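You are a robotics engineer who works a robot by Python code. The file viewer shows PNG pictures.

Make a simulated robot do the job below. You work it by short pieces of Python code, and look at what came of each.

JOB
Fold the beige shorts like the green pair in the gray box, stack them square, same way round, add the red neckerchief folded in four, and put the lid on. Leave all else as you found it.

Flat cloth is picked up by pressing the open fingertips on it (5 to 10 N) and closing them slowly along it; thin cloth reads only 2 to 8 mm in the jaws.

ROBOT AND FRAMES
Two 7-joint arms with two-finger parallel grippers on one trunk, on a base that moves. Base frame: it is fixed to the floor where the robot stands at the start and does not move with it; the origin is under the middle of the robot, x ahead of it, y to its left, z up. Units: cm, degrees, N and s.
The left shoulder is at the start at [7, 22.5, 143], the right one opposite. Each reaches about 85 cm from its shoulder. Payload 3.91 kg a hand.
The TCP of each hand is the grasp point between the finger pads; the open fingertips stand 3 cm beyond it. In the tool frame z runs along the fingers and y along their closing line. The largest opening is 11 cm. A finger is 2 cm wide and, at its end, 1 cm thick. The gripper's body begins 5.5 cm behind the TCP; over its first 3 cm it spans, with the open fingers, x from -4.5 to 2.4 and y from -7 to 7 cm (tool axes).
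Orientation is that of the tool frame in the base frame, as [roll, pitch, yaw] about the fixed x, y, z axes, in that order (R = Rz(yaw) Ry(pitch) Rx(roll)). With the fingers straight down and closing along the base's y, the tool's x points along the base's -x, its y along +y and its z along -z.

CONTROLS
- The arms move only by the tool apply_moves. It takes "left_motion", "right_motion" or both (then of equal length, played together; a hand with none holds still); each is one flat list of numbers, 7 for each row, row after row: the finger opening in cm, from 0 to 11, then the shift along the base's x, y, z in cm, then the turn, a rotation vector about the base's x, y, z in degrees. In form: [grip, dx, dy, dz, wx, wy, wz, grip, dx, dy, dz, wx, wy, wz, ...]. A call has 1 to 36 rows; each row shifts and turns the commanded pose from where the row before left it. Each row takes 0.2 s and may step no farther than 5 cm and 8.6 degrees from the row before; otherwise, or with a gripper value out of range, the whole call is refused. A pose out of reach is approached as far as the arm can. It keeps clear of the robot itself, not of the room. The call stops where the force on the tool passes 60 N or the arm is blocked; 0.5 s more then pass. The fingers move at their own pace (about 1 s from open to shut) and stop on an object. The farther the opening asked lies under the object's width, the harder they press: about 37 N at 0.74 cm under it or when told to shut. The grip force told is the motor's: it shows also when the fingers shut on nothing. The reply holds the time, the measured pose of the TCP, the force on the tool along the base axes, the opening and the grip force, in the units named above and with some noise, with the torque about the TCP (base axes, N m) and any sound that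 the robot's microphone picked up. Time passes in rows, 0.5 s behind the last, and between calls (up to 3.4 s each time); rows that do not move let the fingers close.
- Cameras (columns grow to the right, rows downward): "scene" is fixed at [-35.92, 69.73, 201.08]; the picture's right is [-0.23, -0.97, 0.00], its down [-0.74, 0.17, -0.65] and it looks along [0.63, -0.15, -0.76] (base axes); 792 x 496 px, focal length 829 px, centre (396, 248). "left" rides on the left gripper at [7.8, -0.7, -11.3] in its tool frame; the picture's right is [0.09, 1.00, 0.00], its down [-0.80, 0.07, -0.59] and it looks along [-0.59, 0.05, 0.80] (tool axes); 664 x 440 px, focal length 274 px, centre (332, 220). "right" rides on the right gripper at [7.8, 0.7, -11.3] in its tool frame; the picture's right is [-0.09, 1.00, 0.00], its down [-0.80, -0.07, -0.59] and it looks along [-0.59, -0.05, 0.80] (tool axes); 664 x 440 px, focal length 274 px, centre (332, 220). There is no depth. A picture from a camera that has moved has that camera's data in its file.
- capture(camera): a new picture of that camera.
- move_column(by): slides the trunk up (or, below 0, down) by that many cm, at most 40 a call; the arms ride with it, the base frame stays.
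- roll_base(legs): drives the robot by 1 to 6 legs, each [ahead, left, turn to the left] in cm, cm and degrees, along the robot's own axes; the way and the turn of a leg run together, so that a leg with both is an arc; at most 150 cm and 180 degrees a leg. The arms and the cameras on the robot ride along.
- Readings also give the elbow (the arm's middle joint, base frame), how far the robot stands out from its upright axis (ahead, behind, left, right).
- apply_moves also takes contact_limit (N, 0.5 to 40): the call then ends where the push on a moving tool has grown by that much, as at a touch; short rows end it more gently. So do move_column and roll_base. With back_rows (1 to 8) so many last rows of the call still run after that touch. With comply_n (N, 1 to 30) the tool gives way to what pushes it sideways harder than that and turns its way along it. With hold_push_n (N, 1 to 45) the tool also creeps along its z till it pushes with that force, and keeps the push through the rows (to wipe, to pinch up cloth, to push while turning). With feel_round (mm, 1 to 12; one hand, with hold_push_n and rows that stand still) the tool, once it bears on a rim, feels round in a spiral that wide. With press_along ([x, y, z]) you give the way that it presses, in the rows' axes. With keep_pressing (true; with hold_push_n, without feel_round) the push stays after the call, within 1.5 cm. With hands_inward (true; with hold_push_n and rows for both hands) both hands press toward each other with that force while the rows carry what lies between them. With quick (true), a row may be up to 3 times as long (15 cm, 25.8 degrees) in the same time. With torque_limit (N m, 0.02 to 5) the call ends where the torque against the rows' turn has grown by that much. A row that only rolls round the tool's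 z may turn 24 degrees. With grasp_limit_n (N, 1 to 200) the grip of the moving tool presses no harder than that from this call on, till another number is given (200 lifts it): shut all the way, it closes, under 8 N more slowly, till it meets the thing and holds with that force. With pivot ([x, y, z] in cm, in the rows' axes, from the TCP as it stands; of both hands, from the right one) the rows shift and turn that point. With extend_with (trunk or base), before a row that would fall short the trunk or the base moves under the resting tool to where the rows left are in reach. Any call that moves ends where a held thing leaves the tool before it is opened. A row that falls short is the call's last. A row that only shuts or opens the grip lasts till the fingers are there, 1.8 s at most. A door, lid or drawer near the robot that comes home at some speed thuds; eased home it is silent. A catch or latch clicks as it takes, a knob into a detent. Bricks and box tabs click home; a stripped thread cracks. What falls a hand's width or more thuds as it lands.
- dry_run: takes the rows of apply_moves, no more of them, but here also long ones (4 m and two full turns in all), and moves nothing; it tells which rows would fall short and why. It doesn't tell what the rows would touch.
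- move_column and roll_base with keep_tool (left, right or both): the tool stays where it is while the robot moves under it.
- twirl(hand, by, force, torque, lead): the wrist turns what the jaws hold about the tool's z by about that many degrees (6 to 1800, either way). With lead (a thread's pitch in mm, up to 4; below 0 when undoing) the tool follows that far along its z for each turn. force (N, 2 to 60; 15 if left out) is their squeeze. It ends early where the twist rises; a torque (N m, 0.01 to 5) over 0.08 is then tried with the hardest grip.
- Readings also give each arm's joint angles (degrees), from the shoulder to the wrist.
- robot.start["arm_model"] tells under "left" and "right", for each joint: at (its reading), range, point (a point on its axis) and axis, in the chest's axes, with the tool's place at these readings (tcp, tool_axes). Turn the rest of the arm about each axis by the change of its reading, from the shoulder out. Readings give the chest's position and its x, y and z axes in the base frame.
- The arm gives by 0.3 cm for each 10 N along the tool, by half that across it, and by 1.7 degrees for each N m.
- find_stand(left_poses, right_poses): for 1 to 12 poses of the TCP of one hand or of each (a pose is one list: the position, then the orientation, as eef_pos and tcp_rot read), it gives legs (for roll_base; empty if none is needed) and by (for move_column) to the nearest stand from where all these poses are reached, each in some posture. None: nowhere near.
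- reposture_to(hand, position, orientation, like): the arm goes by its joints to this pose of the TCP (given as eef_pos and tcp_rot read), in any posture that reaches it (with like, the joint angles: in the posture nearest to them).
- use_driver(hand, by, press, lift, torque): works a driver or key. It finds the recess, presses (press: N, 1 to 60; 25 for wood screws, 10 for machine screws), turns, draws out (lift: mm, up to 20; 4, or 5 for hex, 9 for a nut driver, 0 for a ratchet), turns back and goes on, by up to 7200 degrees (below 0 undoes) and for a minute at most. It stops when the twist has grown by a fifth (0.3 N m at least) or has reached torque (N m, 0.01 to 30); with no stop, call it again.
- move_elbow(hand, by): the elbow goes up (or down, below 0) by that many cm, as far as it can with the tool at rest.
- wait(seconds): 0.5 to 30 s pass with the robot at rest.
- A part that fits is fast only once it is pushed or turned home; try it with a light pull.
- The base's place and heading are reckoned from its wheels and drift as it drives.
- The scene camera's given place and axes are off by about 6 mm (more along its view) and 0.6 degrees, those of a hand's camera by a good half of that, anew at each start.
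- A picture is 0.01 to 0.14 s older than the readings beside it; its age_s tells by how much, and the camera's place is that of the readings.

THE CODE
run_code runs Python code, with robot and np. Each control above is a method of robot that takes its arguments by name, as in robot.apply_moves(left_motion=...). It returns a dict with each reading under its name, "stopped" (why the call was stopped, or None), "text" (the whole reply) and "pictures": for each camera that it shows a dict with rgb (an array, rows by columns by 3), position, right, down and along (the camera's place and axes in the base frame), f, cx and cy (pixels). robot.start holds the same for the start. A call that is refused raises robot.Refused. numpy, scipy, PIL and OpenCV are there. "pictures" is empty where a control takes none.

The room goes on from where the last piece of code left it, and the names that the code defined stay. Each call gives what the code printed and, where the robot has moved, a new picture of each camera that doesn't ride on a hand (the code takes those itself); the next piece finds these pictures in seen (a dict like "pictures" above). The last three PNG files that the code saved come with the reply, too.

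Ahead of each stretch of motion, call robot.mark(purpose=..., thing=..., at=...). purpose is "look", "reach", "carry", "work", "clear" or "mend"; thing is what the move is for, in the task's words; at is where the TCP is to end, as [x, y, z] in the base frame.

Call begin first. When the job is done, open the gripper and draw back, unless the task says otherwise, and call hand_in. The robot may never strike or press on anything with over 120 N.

Request:
begin()

```text
The code runs in /workdir/runs/start0.
clock: 0.0
left_eef_pos: [42.63, 44.24, 96.71]
left_tcp_rot: [180.0, 0.0, -180.0]
left_contact_force: [0.0, 0.0, 0.0]
left_torque: [0.0, 0.0, 0.0]
left_finger_gap: 10.99
left_grasp_force: 0.0
left_joint angles: [6.4, 2.6, 34.6, 90.2, -12.2, -97.0, -22.5]
left_elbow: [12.0, 25.0, 113.5]
right_eef_pos: [37.53, 1.49, 99.64]
right_tcp_rot: [-180.0, 0.0, 180.0]
right_contact_force: [0.0, 0.0, 0.0]
right_torque: [0.0, 0.0, 0.0]
right_finger_gap: 10.99
right_grasp_force: 0.1
right_joint angles: [1.4, -1.0, -38.3, 100.5, 0.1, -102.1, 38.2]
right_elbow: [9.3, -20.7, 113.1]
trunk travel left (down, up): [-92.5, 1.5]
robot x, y, heading: [0.09, 0.21, -0.2]
stands out: [48.0, 26.0, 51.0, 29.0]
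chest position: [0.4, 0.2, 143.01]
chest axes: [[1.0, 0.0, -0.0028], [0.0, 1.0, -0.0014], [0.0028, 0.0014, 1.0]]
at 0 s; pictures: scene
```

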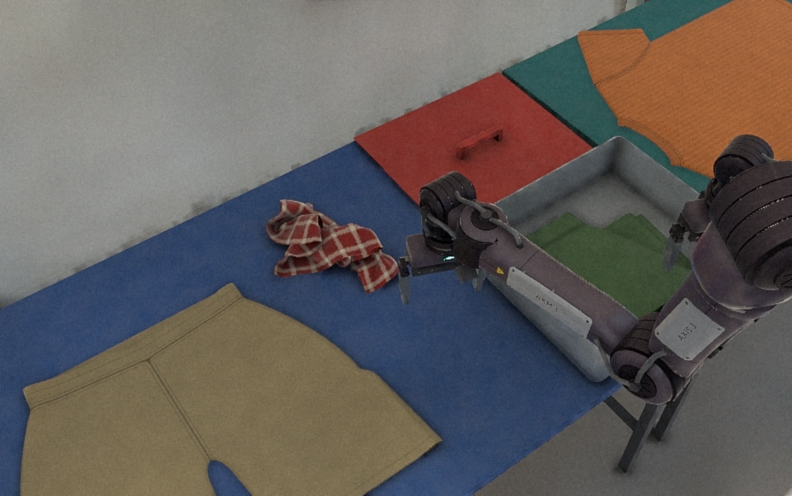

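```python
from PIL import Image
import json
print(robot.start.keys())
for k,v in robot.start.items():
    if k not in ('pictures','text'): print(k, v)
P={}
for c in ['scene','left','right']:
    r=robot.capture(camera=c)
    p=r['pictures'][c]; P[c]=p
    print(c,{k:(v if k!='rgb' else v.shape) for k,v in p.items()})
    im=Image.fromarray(p['rgb']); im.resize((im.width*2,im.height*2),Image.LANCZOS).save(f'{c}0.png')
```

```text
dict_keys(['stopped', 'text', 'clock', 'left_eef_pos', 'left_tcp_rot', 'left_contact_force', 'left_torque', 'left_finger_gap', 'left_grasp_force', 'left_joint angles', 'left_elbow', 'right_eef_pos', 'right_tcp_rot', 'right_contact_force', 'right_torque', 'right_finger_gap', 'right_grasp_force', 'right_joint angles', 'right_elbow', 'trunk travel left (down, up)', 'robot x, y, heading', 'stands out', 'chest position', 'chest axes', 'pictures', 'arm_model'])
stopped None
clock 0.0
left_eef_pos [42.63, 44.24, 96.71]
left_tcp_rot [180.0, 0.0, -180.0]
left_contact_force [0.0, 0.0, 0.0]
left_torque [0.0, 0.0, 0.0]
left_finger_gap 10.99
left_grasp_force 0.0
left_joint angles [6.4, 2.6, 34.6, 90.2, -12.2, -97.0, -22.5]
left_elbow [12.0, 25.0, 113.5]
right_eef_pos [37.53, 1.49, 99.64]
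right_tcp_rot [-180.0, 0.0, 180.0]
right_contact_force [0.0, 0.0, 0.0]
right_torque [0.0, 0.0, 0.0]
right_finger_gap 10.99
right_grasp_force 0.1
right_joint angles [1.4, -1.0, -38.3, 100.5, 0.1, -102.1, 38.2]
right_elbow [9.3, -20.7, 113.1]
trunk travel left (down, up) [-92.5, 1.5]
robot x, y, heading [0.09, 0.21, -0.2]
stands out [48.0, 26.0, 51.0, 29.0]
chest position [0.4, 0.2, 143.01]
chest axes [[1.0, 0.0, -0.0028], [0.0, 1.0, -0.0014], [0.0028, 0.0014, 1.0]]
arm_model {'left': {'at': [6.43, 2.62, 34.55, 90.23, -12.21, -97.03, -22.49], 'range': [[-66.0, 170.0], [-23.0, 147.0], [-147.0, 147.0], [2.0, 144.0], [-84.0, 84.0], [-115.0, 115.0], [-172.0, 172.0]], 'point': [[6.6, 15.3, 0.06], [6.6, 22.3, 0.07], [7.63, 22.73, -8.86], [11.67, 24.84, -29.46], [35.13, 41.08, -27.88], [42.0, 43.93, -26.93], [42.03, 43.94, -32.43]], 'axis': [[0.0, -1.0, -0.0014], [0.9934, -0.0002, 0.1147], [-0.1146, -0.047, 0.9923], [0.5677, -0.8228, 0.0266], [-0.1178, -0.0492, 0.9918], [0.3826, -0.9239, -0.0004], [-0.0047, -0.0024, 1.0]], 'slides': [False, False, False, False, False, False, False], 'tcp': [42.09, 43.97, -45.93], 'tool_axes': [[-1.0, -0.0001, -0.0047], [-0.0002, 1.0, 0.0024], [0.0047, 0.0024, -1.0]]}, 'right': {'at': [1.37, -0.98, -38.34, 100.54, 0.14, -102.1, 38.24], 'range': [[-66.0, 170.0], [-23.0, 147.0], [-147.0, 147.0], [2.0, 144.0], [-84.0, 84.0], [-115.0, 115.0], [-172.0, 172.0]], 'point': [[6.6, -15.7, 0.02], [6.6, -22.7, 0.01], [6.84, -22.53, -8.99], [8.97, -20.9, -29.91], [31.13, -3.36, -25.75], [36.88, 1.18, -24.14], [36.91, 1.19, -29.64]], 'axis': [[0.0, -1.0, -0.0014], [-0.9996, 0.0, -0.0267], [0.0267, 0.0185, -0.9995], [0.6205, -0.7842, 0.0021], [0.1696, 0.1316, -0.9767], [0.6187, -0.7857, 0.0015], [0.005, 0.0019, -1.0]], 'slides': [False, False, False, False, False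, False, False], 'tcp': [36.98, 1.21, -43.14], 'tool_axes': [[-1.0, 0.0003, -0.005], [0.0003, 1.0, 0.0019], [0.005, 0.0019, -1.0]]}}
scene {'position': array([-35.92,  69.73, 201.08]), 'right': array([-0.2284, -0.9736,  0.    ]), 'down': array([-0.7405,  0.1737, -0.6492]), 'along': array([ 0.6321, -0.1483, -0.7606]), 'f': 828.8, 'cx': 396.0, 'cy': 248.0, 'age_s': 0.103, 'rgb': (496, 792, 3)}
left {'position': array([ 34.77,  43.58, 108.01]), 'right': array([-0.0884,  0.9961, -0.0016]), 'down': array([0.8016, 0.0721, 0.5936]), 'along': array([ 0.5914,  0.0512, -0.8048]), 'f': 273.8, 'cx': 332.0, 'cy': 220.0, 'age_s': 0.024, 'rgb': (440, 664, 3)}
right {'position': array([ 29.78,   2.25, 110.96]), 'right': array([ 0.0882,  0.9961, -0.002 ]), 'down': array([ 0.8014, -0.0698,  0.5941]), 'along': array([ 0.5916, -0.054 , -0.8044]), 'f': 273.8, 'cx': 332.0, 'cy': 220.0, 'age_s': 0.045, 'rgb': (440, 664, 3)}
at 0 s; pictures: scene0.png, left0.png, right0.png
```

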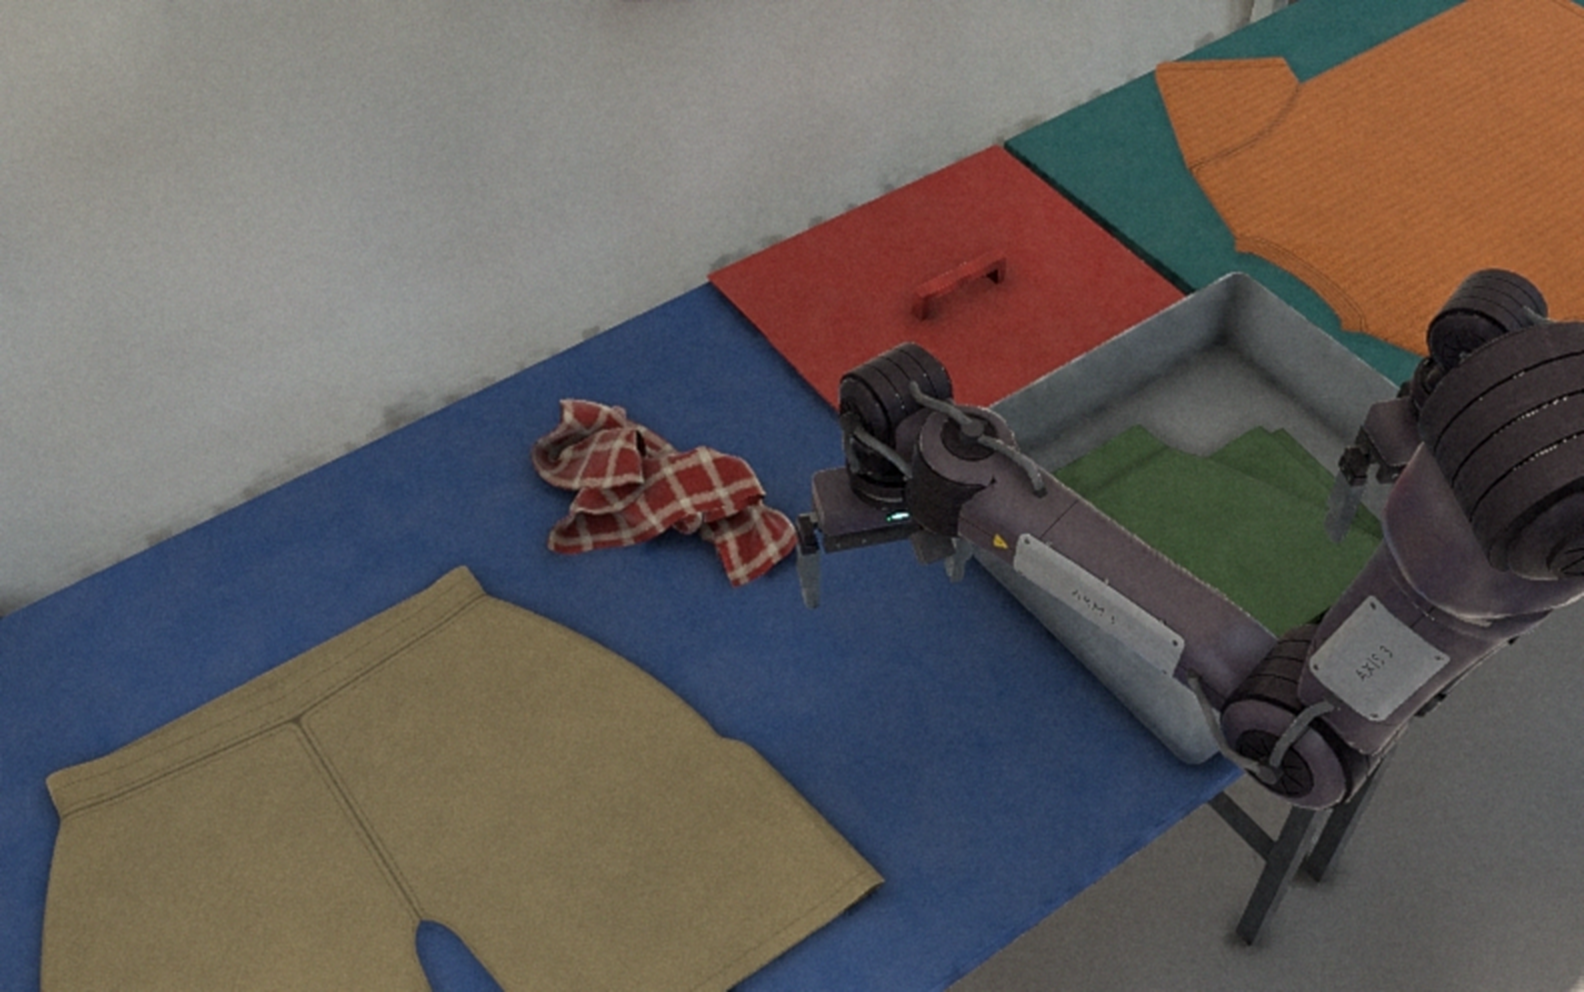

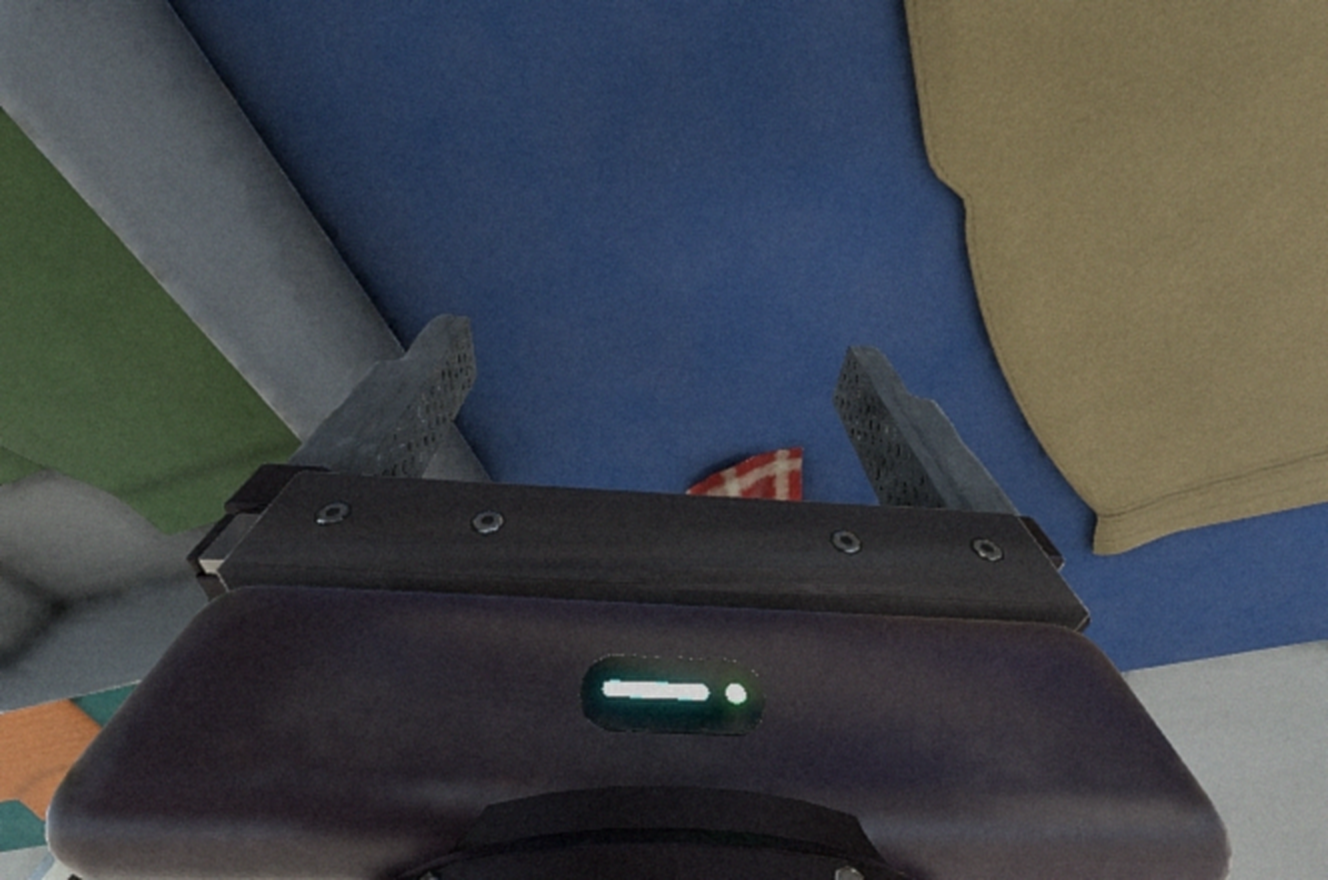

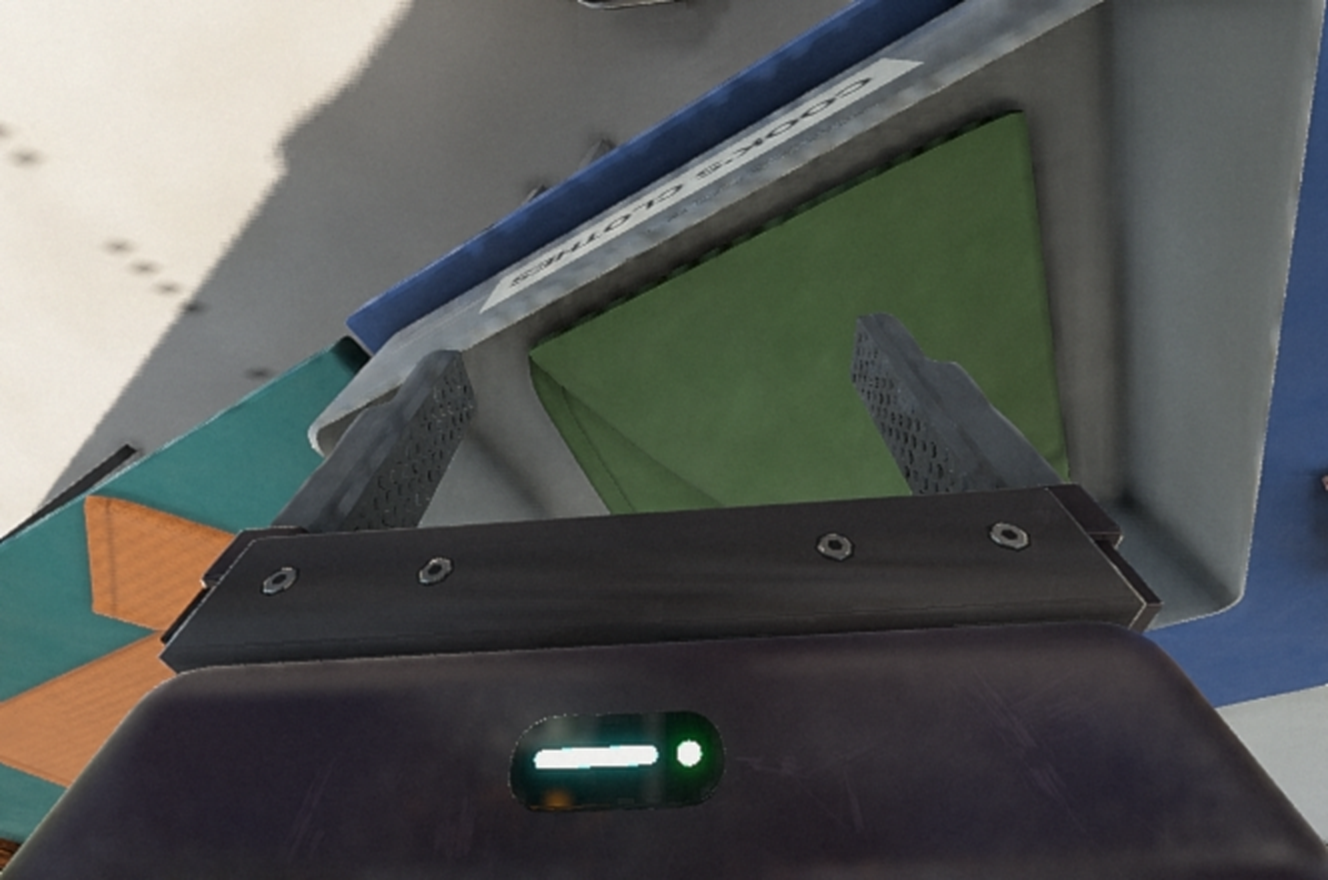

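```python
import cv2
from scipy.spatial.transform import Rotation as Rot
def ray(p,u,v):
    d=np.array(p['along'])+(u-p['cx'])/p['f']*np.array(p['right'])+(v-p['cy'])/p['f']*np.array(p['down'])
    return np.array(p['position'],float), d/np.linalg.norm(d)
def onz(p,u,v,z):
    o,d=ray(p,u,v); return o+d*(z-o[2])/d[2]
def proj(p,X):
    X=np.asarray(X,float)-p['position']
    a=X@p['along']; return np.stack([p['cx']+p['f']*(X@p['right'])/a, p['cy']+p['f']*(X@p['down'])/a],-1)
def tri(*obs):
    A=np.zeros((3,3));b=np.zeros(3);R=[]
    for p,u,v in obs:
        o,d=ray(p,u,v);M=np.eye(3)-np.outer(d,d);A+=M;b+=M@o;R.append((o,M))
    X=np.linalg.solve(A,b)
    return X.round(2),[round(float(np.linalg.norm(M@(X-o))),2) for o,M in R]
S,L,R_=P['scene'],P['left'],P['right']
print(tri((S,463/2,566/2),(L,1096/2,555/2)))
print(tri((S,722/2,738/2),(L,965/2,200/2)))
print(tri((S,737/2,586/2),(L,802/2,448/2)))
print(tri((S,1140/2,424/2),(L,165/2,535/2)))
print(tri((S,1168/2,447/2),(L,80/2,480/2)))
```

```text
(array([62.54, 77.72, 80.78]), [0.14, 0.14])
(array([39.63, 58.25, 80.23]), [0.16, 0.16])
(array([54.18, 53.71, 81.42]), [0.02, 0.02])
(array([66.15, 10.42, 80.41]), [0.43, 0.43])
(array([59.82, 10.05, 82.8 ]), [0.26, 0.26])
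at 0 s; pictures: none, as the robot has not moved
```

```python
def topview(p,z,xr,yr,s=8,grid=10,fn=None,O=None,ang=0):
    # image up = +x, left=+y (optionally in rotated frame)
    xs=np.arange(xr[1],xr[0],-1/s); ys=np.arange(yr[1],yr[0],-1/s)
    X,Y=np.meshgrid(xs,ys,indexing='ij')
    c,sn=np.cos(np.radians(ang)),np.sin(np.radians(ang))
    W=np.stack([c*X-sn*Y,sn*X+c*Y,np.full_like(X,z)],-1)
    uv=proj(p,W).astype(np.float32)
    behind=((W-p['position'])@p['along'])<1
    uv[behind]=-10
    im=cv2.remap(p['rgb'],uv[...,0],uv[...,1],cv2.INTER_CUBIC)
    im=np.ascontiguousarray(im)
    if grid:
        ov=im.copy()
        for x in np.arange(np.ceil(xr[0]/grid)*grid,xr[1],grid):
            r=int(round((xr[1]-x)*s)); cv2.line(ov,(0,r),(im.shape[1],r),(255,255,255),1)
        for y in np.arange(np.ceil(yr[0]/grid)*grid,yr[1],grid):
            r=int(round((yr[1]-y)*s)); cv2.line(ov,(r,0),(r,im.shape[0]),(255,255,255),1)
        im=cv2.addWeighted(ov,0.3,im,0.7,0)
        for x in np.arange(np.ceil(xr[0]/grid)*grid,xr[1],grid):
            cv2.putText(im,f'{x:g}',(2,int((xr[1]-x)*s)-2),0,0.45,(255,255,0),1)
        for y in np.arange(np.ceil(yr[0]/grid)*grid,yr[1],grid):
            cv2.putText(im,f'{y:g}',(int((yr[1]-y)*s)+2,12),0,0.45,(255,255,0),1)
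    if fn: Image.fromarray(im).save(fn)
    return im
topview(S,80,(0,120),(-50,135),s=8,fn='top.png')
a=onz(S,0,616/2,80);b=onz(S,708/2,283/2,80);print(a,b,np.degrees(np.arctan2(*(a-b)[[1,0]])))
a=onz(S,950/2,992/2,80);b=onz(S,1238/2,770/2,80);print(a,b,np.degrees(np.arctan2(*(a-b)[[1,0]])))
```

```text
[ 67.17241785 119.12466137  80.        ] [96.18296388 48.04460985 80.        ] 112.20229014420313
[13.37522995 45.74801477 80.        ] [26.61294975 16.50131797 80.        ] 114.35258846087393
at 0 s; pictures: top.png
```

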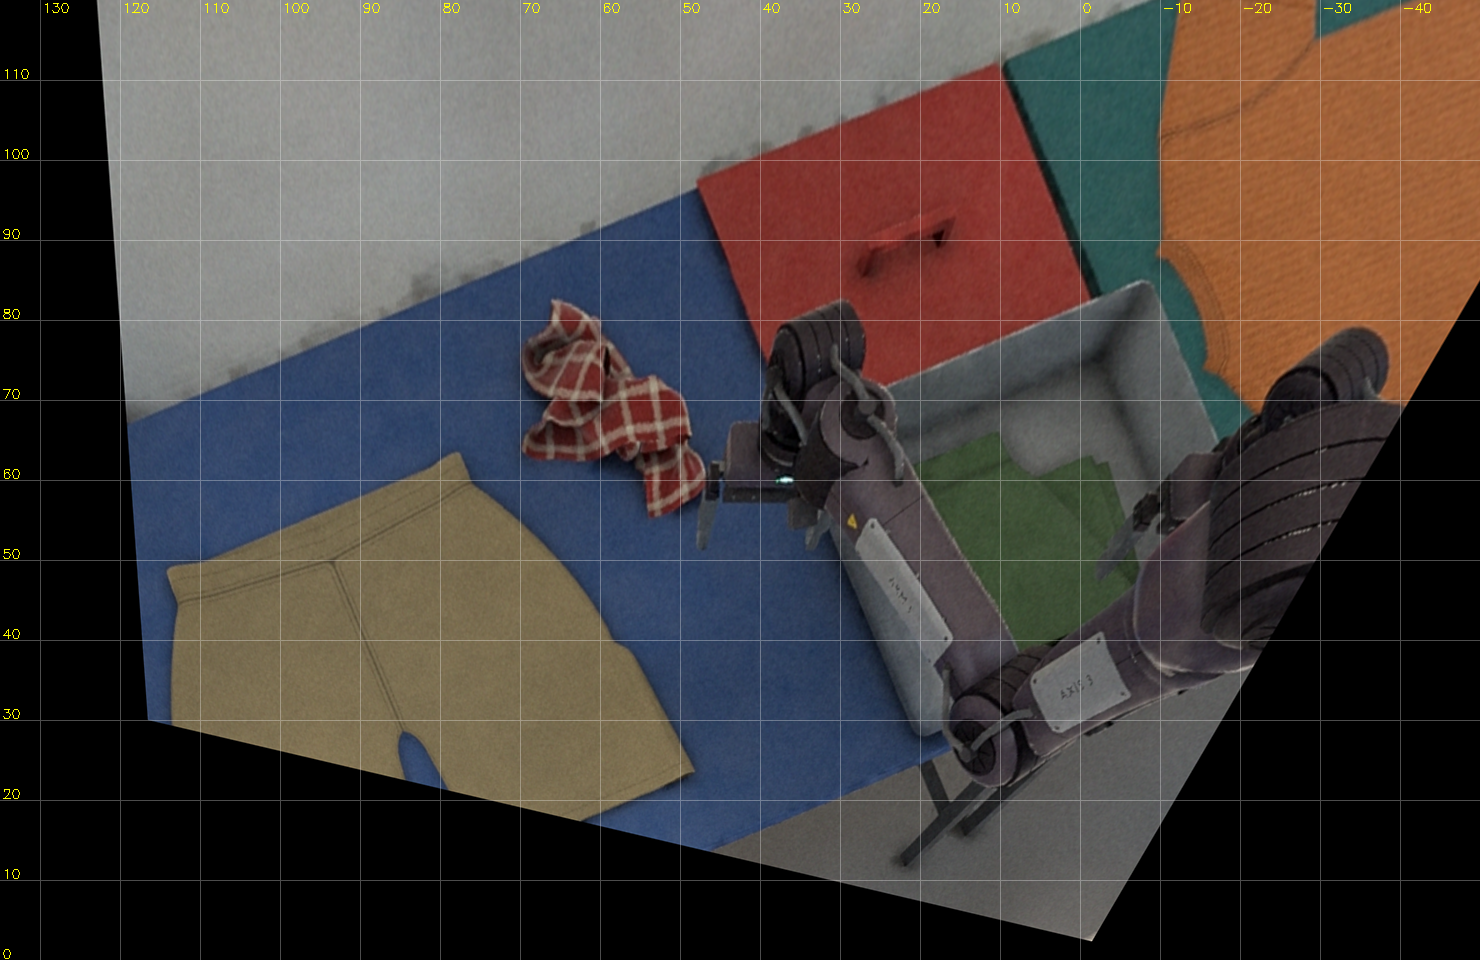

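```python
ANG=22.5
topview(S,80,(20,115),(-60,100),s=9,fn='top.png',ang=ANG)
def enh(im,g=0.7):
    return (255*(im/255.)**g).astype(np.uint8)
def avg(cam,n=6):
    ims=[]
    for i in range(n):
        p=robot.capture(camera=cam)['pictures'][cam]; ims.append(p['rgb'].astype(float))
    p=dict(p); p['rgb']=np.mean(ims,0).round().astype(np.uint8); return p
S=avg('scene');L=avg('left');R_=avg('right')
a=topview(S,82,(25,75),(-35,20),s=12,ang=ANG,grid=5)
b=topview(L,82,(25,75),(-35,20),s=12,ang=ANG,grid=5)
c=topview(R_,82,(25,75),(-35,20),s=12,ang=ANG,grid=5)
Image.fromarray(enh(np.hstack([a,b,c]))).save('g.png')
Image.fromarray(enh(S['rgb'][180:340,500:720])).resize((1320,960),Image.BICUBIC).save('g2.png')
```

```text
at 0 s; pictures: top.png, g.png, g2.png
```

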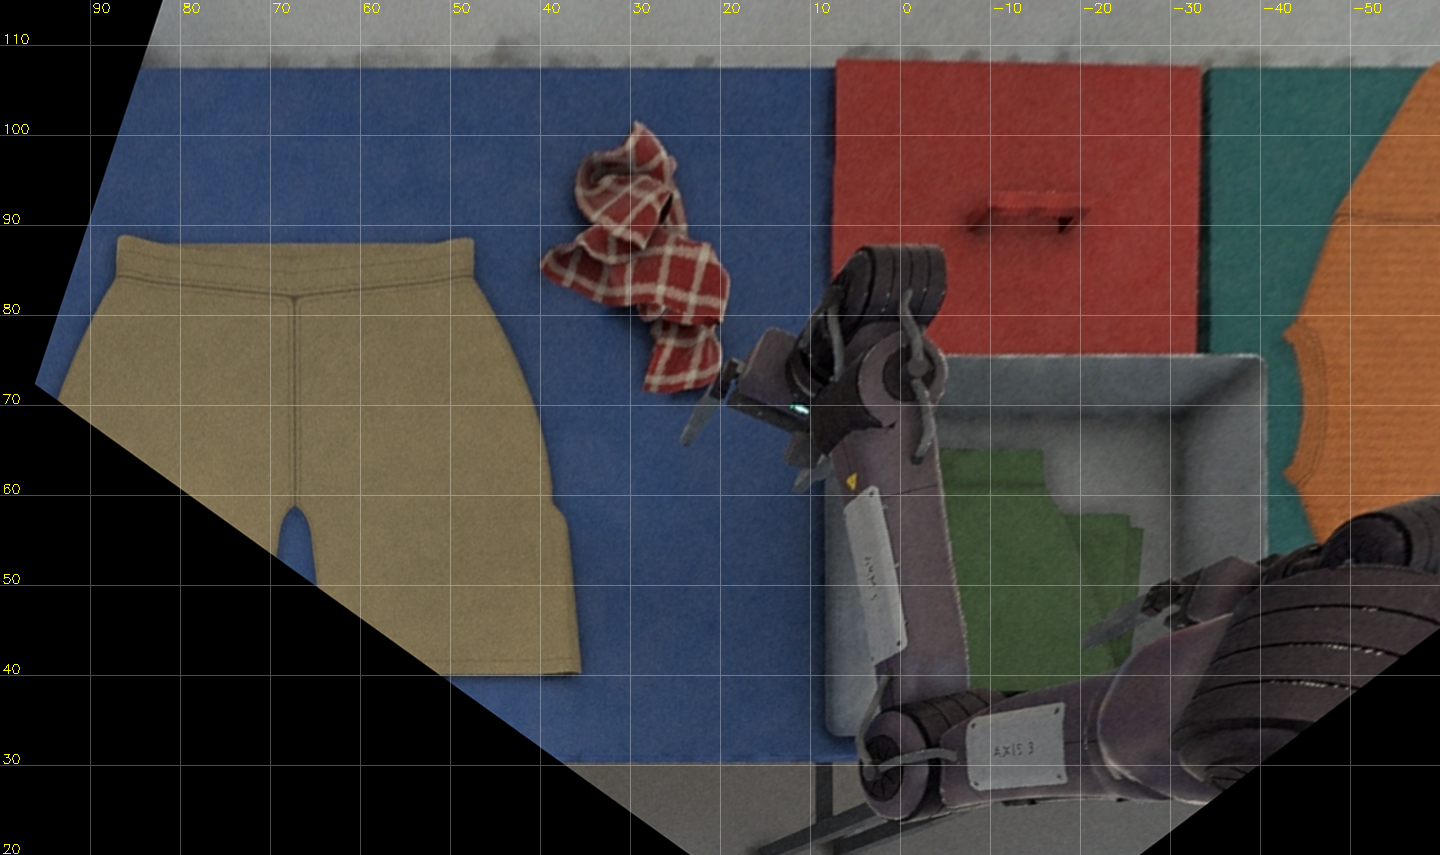

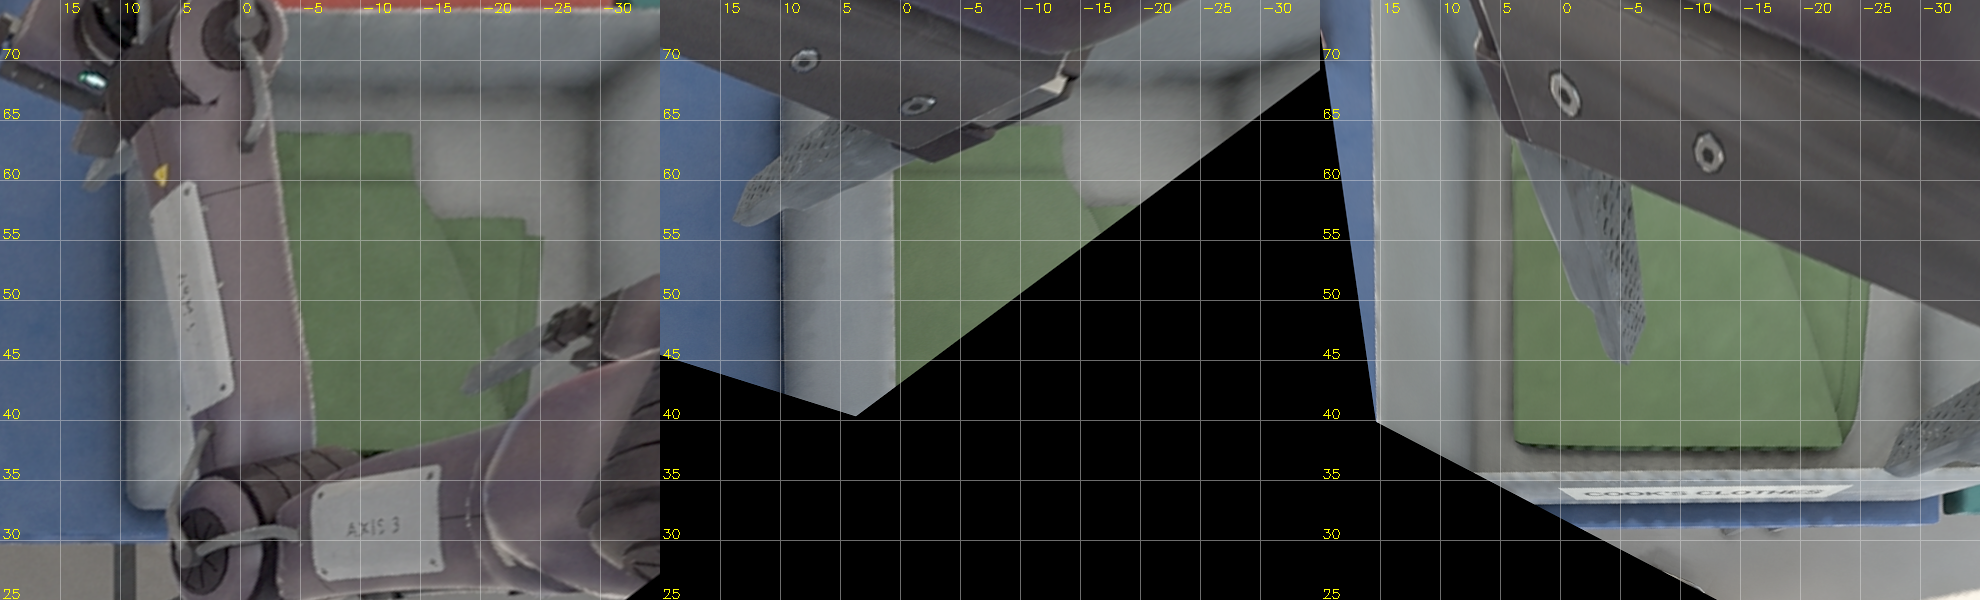

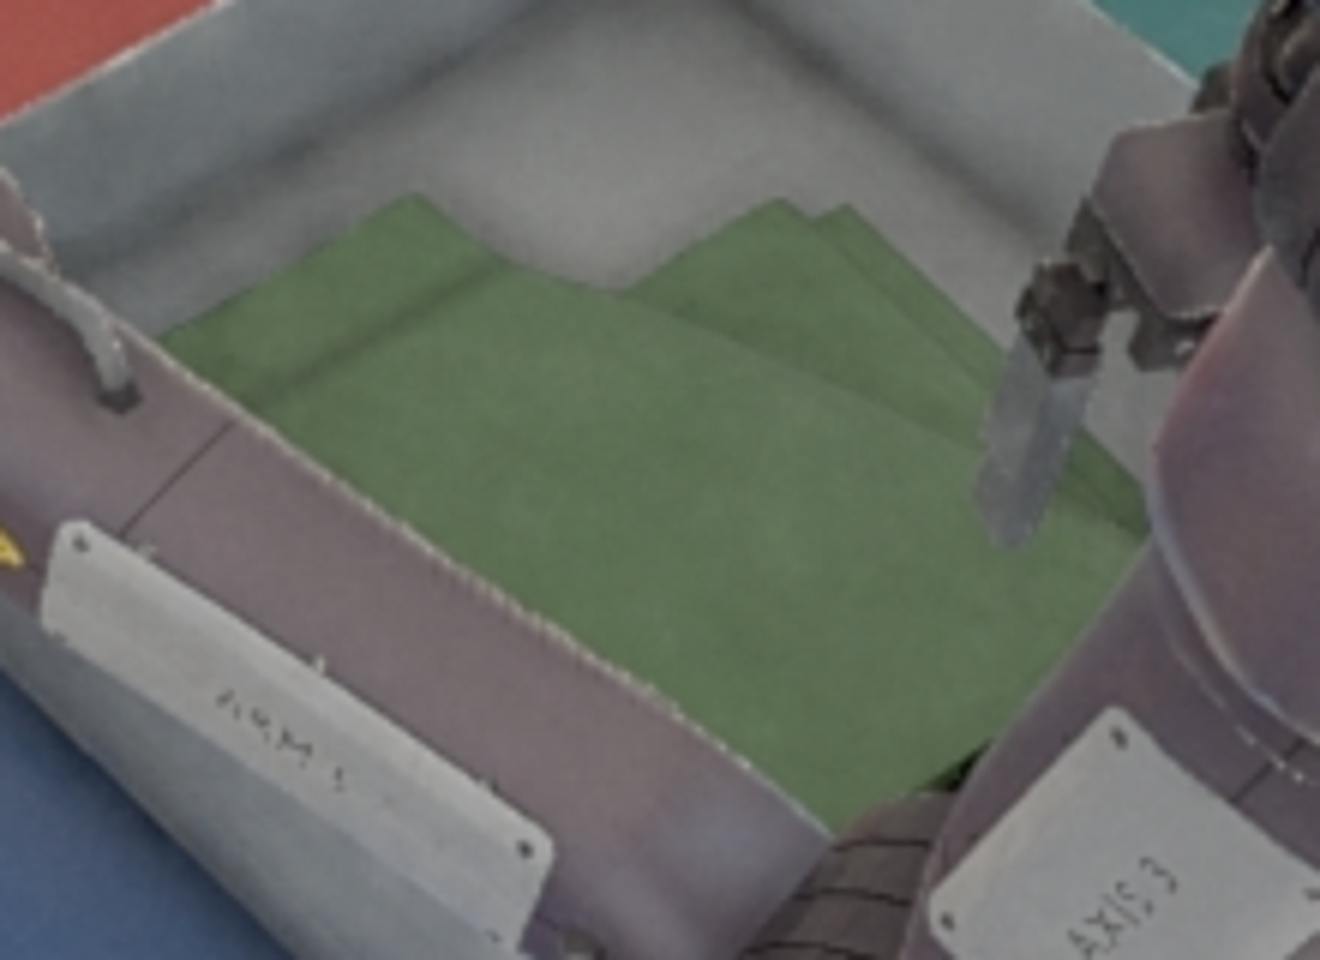

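```python
import time
cA,sA=np.cos(np.radians(ANG)),np.sin(np.radians(ANG))
RT=np.array([[cA,-sA,0],[sA,cA,0],[0,0,1]])
def B(p): return RT@np.asarray(p,float)
def T(p): return RT.T@np.asarray(p,float)
RD=np.diag([-1.,1,-1])
def ori(yaw=0,fwd=0,side=0):
    # table-frame tool orientation: down, camera on near side; fwd tilt: fingers lean toward own +u (about tool y); side tilt toward +v ; then yaw
    return Rot.from_euler('z',yaw,degrees=True).as_matrix()@Rot.from_euler('x',side,degrees=True).as_matrix()@Rot.from_euler('y',-fwd,degrees=True).as_matrix()@RD
def pose(p,R): return list(B(p).round(2))+list(Rot.from_matrix(RT@R).as_euler('xyz',degrees=True).round(2))
for nm,(u,v) in dict(foot1=(1245,940),foot2=(1315,878)).items(): print(nm,T(onz(S,u/2,v/2,0)).round(1))
print('right cam thing',T(onz(R_,630/2,3,0)),onz(R_,630/2,3,0),onz(R_,630/2,3,20))
for u in (70,80,86,95,105):
    r=robot.find_stand(left_poses=[[float(x) for x in pose((u,70,83),ori())]])
    print(u,r['text'] if isinstance(r,dict) else r)
print(r)
Image.fromarray(enh(R_['rgb'][:120,200:460])).resize((1300,600),Image.BICUBIC).save('g2.png')
```

```text
foot1 [ 37.  -25.5   0. ]
foot2 [ 37.8 -39.5   0. ]
right cam thing [ 22.41721145 -12.55106698   0.        ] [25.51388823 -3.01697848  0.        ] [26.28283411 -2.06763124 20.        ]
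70 legs: [[15.0, 30.0, 0.0]]
by: -10.0
80 legs: [[7.5, 37.5, 0.0]]
by: -20.0
86 legs: [[15.0, 37.5, 0.0]]
by: -20.0
95 legs: [[15.0, 45.0, 0.0]]
by: -30.0
105 legs: [[15.0, 45.0, 0.0]]
by: -40.0
{'stopped': None, 'text': 'legs: [[15.0, 45.0, 0.0]]\nby: -40.0', 'legs': [[15.0, 45.0, 0.0]], 'by': -40.0, 'pictures': {}}
at 0 s; pictures: scene, g2.png
```

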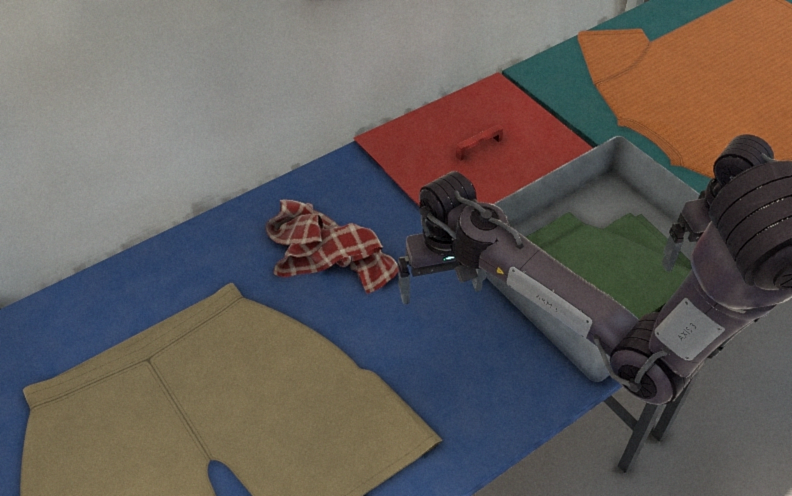

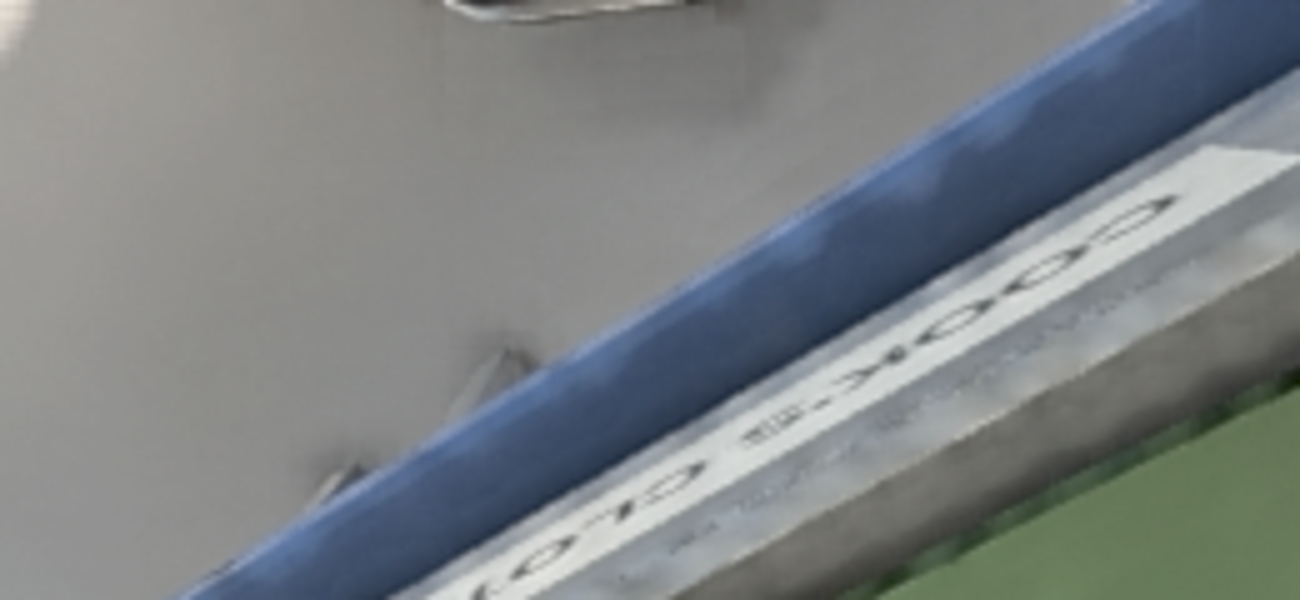

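```python
def dry(**k):
    k={a:[float(x) for x in np.ravel(b)] for a,b in k.items()}
    try: return robot.dry_run(**k)
    except robot.Refused as e: return {'text':'REFUSED '+str(e)}
for dz in (0,10,-10,-20):
    rows=[[11,0,0,dz,0,0,0]]+[[11,-2,0,0,0,0,0]]*18
    r=dry(right_motion=rows); print(dz,r['text'],'\n')
print(r.keys())
```

```text
0 right hand would fall short: row 18, 19 (row 18: the arm would meet the robot's body; short by 1.0 cm and 0.0 degrees; the last pose is in reach with the trunk moved by -70.0 cm; with extend_with the robot looks for a place from which the rows are in reach) 

10 right hand would fall short: row 1, 2, 3, 4, 5, 6, 7, 8, 9, 10, 11, 12, 13, 14, 15, 16, 17, 18, 19 (row 1: joint 6 at its end (1 is at the shoulder); short by 1.7 cm and 0.0 degrees; the last pose is in reach with the trunk moved by -60.0 cm; with extend_with the robot looks for a place from which the rows are in reach) 

-10 right hand would fall short: row 18, 19 (row 18: the arm would meet the robot's body; short by 1.0 cm and 0.0 degrees; no clear posture reaches the last pose from here; it does with the base -7.1 cm ahead and 7.1 to the left; it does with the tool turned by [0.0, 15.0, 0.0] degrees about the base axes; with extend_with the robot looks for a place from which the rows are in reach) 

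-20 right hand would fall short: row 18, 19 (row 18: the arm would meet the robot's body; short by 1.4 cm and 0.0 degrees; no clear posture reaches the last pose from here; it does with the base -7.1 cm ahead and 7.1 to the left; it does with the tool turned by [0.0, 15.0, 0.0] degrees about the base axes; with extend_with the robot looks for a place from which the rows are in reach) 

dict_keys(['stopped', 'text', 'right hand would fall short', 'pictures'])
at 0 s; pictures: scene
```

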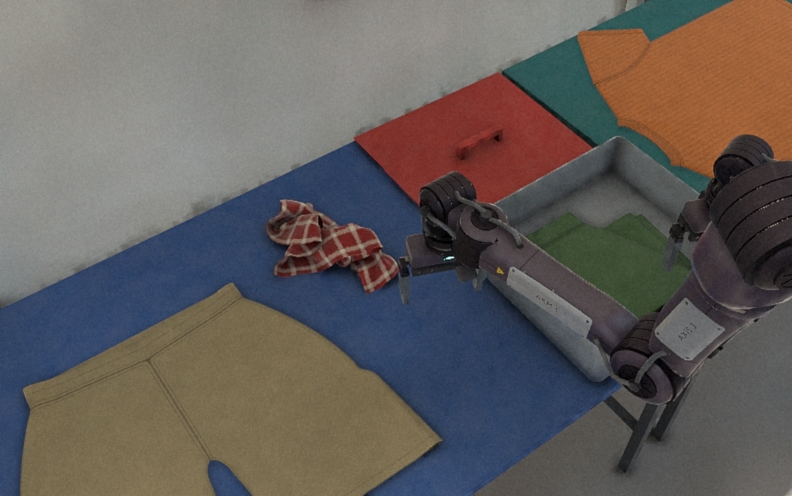

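```python
S=avg('scene',16);L=avg('left',16);R_=avg('right',16)
def crop(p,x0,y0,x1,y1,k=6,fn=None,stretch=True):
    a=p['rgb'][y0:y1,x0:x1].astype(float)
    if stretch:
        lo,hi=np.percentile(a,[0.5,99.5]); a=np.clip((a-lo)/(hi-lo),0,1)**0.85*255
    im=Image.fromarray(a.astype(np.uint8)).resize(((x1-x0)*k,(y1-y0)*k),Image.BICUBIC)
    if fn: im.save(fn)
    return im
crop(R_,245,140,395,265,9,'a.png'); crop(R_,420,35,570,255,5,'b.png'); crop(L,0,170,170,300,8,'c.png')
print(robot.capture(camera='left')['clock'] if 'clock' in robot.capture(camera='left') else '')
```

```text
at 0 s; pictures: a.png, b.png, c.png
```

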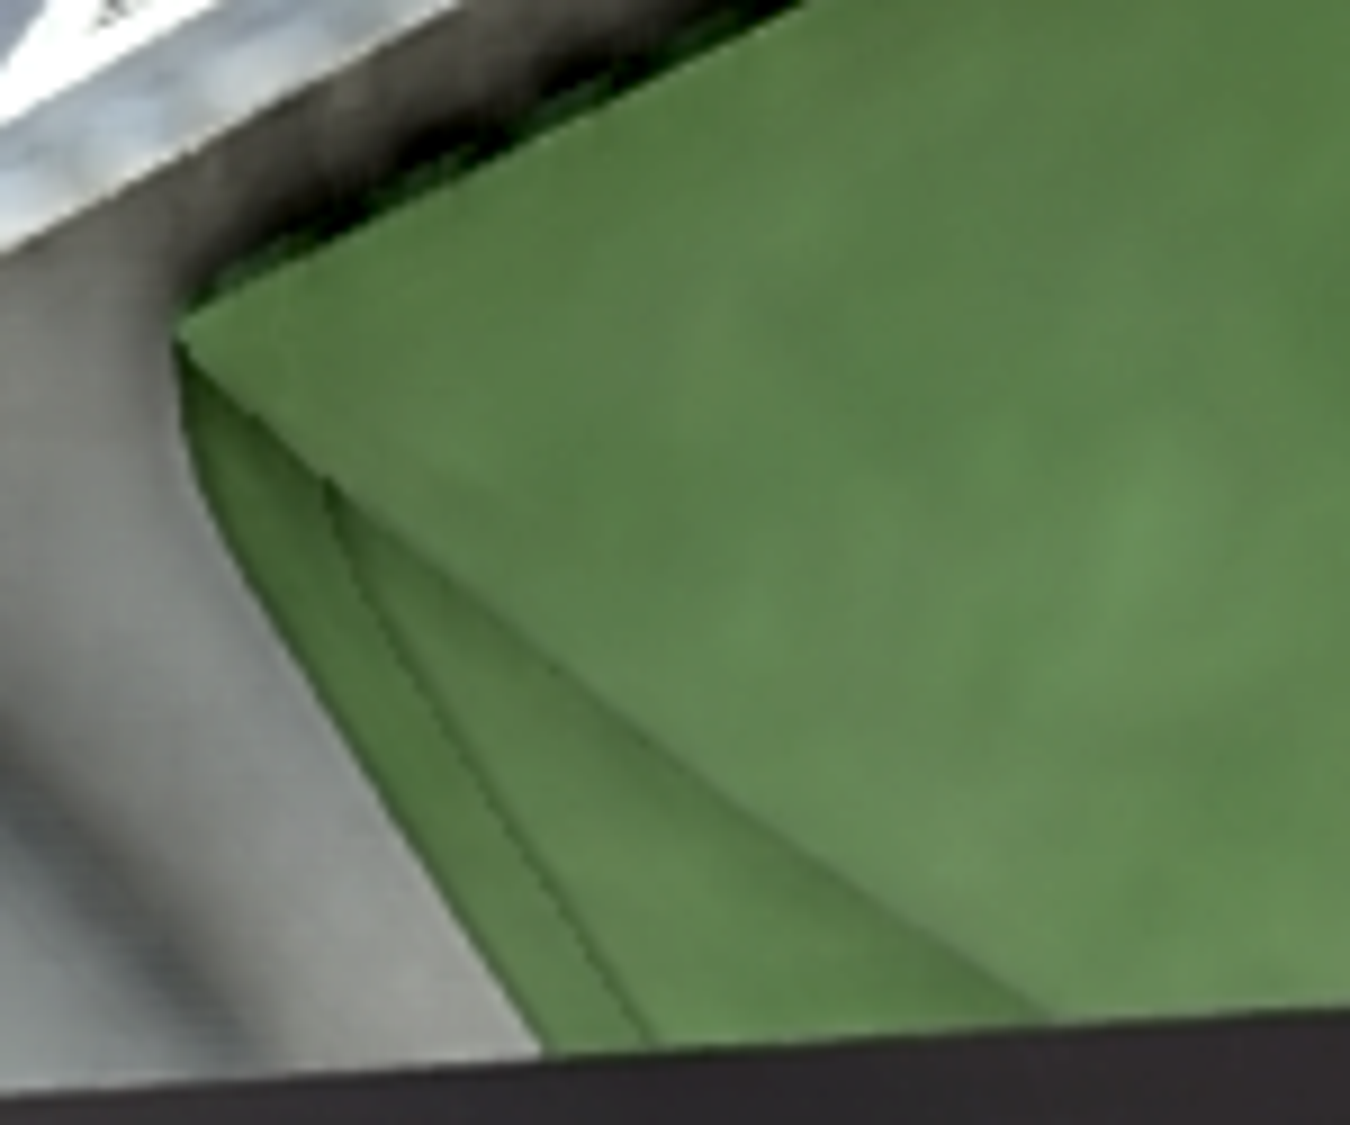

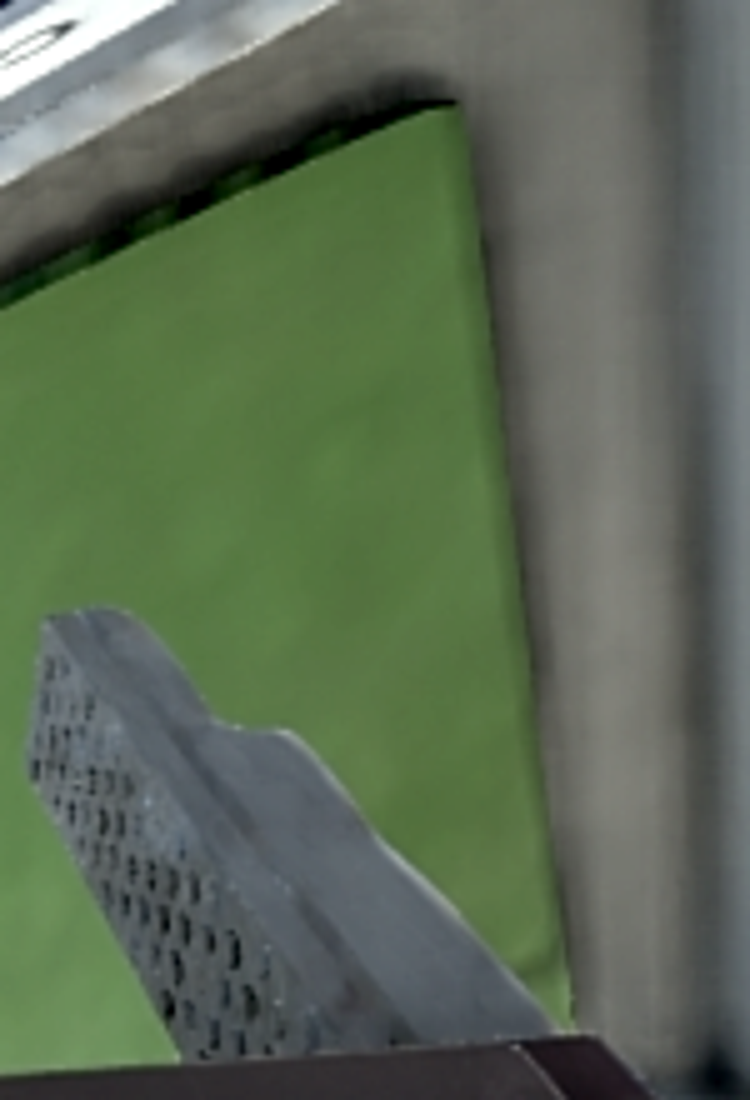

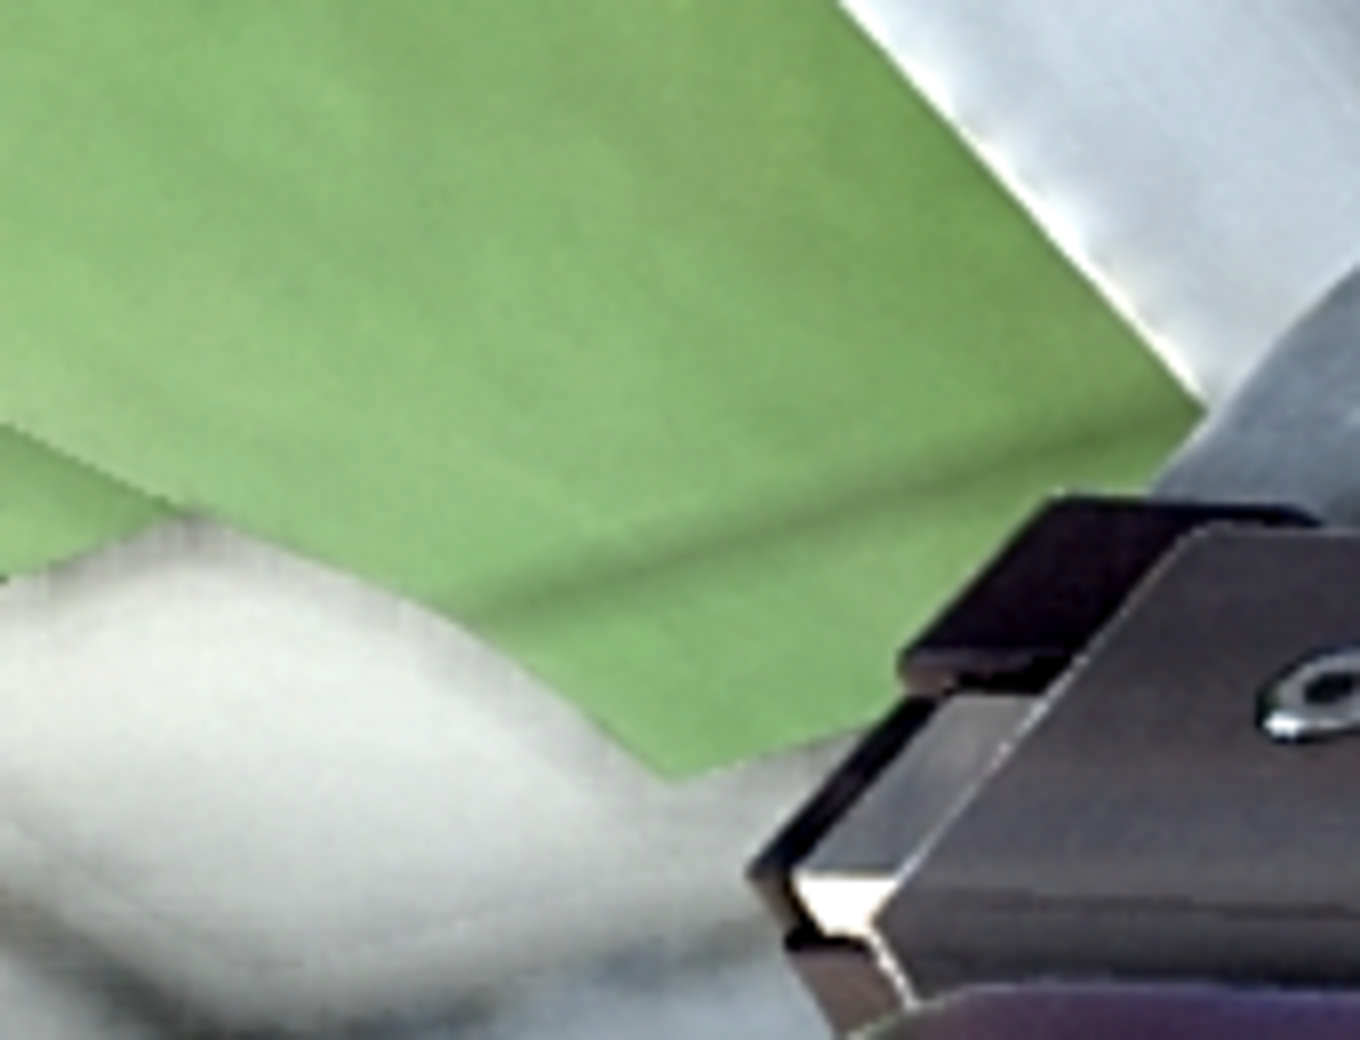

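```python
topview(L,80,(20,115),(0,170),s=8,fn='top.png',ang=ANG)
AM=robot.start['arm_model']
def fk(side,q):
    m=AM[side]; Rm=np.eye(3); t=np.zeros(3); pts=[];axs=[]
    for i in range(7):
        a=np.array(m['axis'][i]);a=a/np.linalg.norm(a);p=np.array(m['point'][i])
        aw=Rm@a; pw=Rm@p+t; pts.append(pw);axs.append(aw)
        Ri=Rot.from_rotvec(aw*np.radians(q[i]-m['at'][i])).as_matrix()
        Rm=Ri@Rm; t=Ri@(t-pw)+pw
    return Rm@np.array(m['tcp'])+t, Rm@np.array(m['tool_axes']).T, np.array(pts),np.array(axs)
for s in ('left','right'):
    x,Rr,pts,_=fk(s,AM[s]['at']); print(x,np.linalg.norm(pts[3]-pts[1]),np.linalg.norm(pts[5]-pts[3]),np.linalg.norm(x-pts[5]))
    print(fk(s,[0]*7)[2].round(1),fk(s,[0]*7)[0].round(1))
# box corners
print('far right rim',T(onz(S,1238/2,272/2,90)),'near right',T(onz(R_,312/2,432/2,90)),'far left',T(onz(R_,1243/2,598/2,90)))
```

```text
[ 42.09  43.97 -45.93] 30.069542730144732 35.9268409410012 19.0002552614432
[[  6.6  15.3   0.1]
 [  6.6  22.3   0.1]
 [  6.6  22.3  -8.9]
 [  8.7  22.3 -29.9]
 [  6.8  22.4 -58.4]
 [  6.8  22.4 -65.9]
 [  6.8  22.4 -71.4]] [  6.8  22.4 -84.9]
[ 36.98   1.21 -43.14] 30.06764540166057 36.052564402549784 19.000286839940074
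[[  6.6 -15.7   0. ]
 [  6.6 -22.7   0. ]
 [  6.6 -22.7  -9. ]
 [  8.7 -22.7 -30. ]
 [  6.8 -22.6 -58.5]
 [  6.8 -22.6 -66. ]
 [  6.8 -22.6 -71.5]] [  6.8 -22.6 -85. ]
far right rim [ 68.3933028  -30.35607189  90.        ] near right [ 34.00446224 -31.02455501  90.        ] far left [68.67158519  8.96525988 90.        ]
at 0 s; pictures: top.png
```

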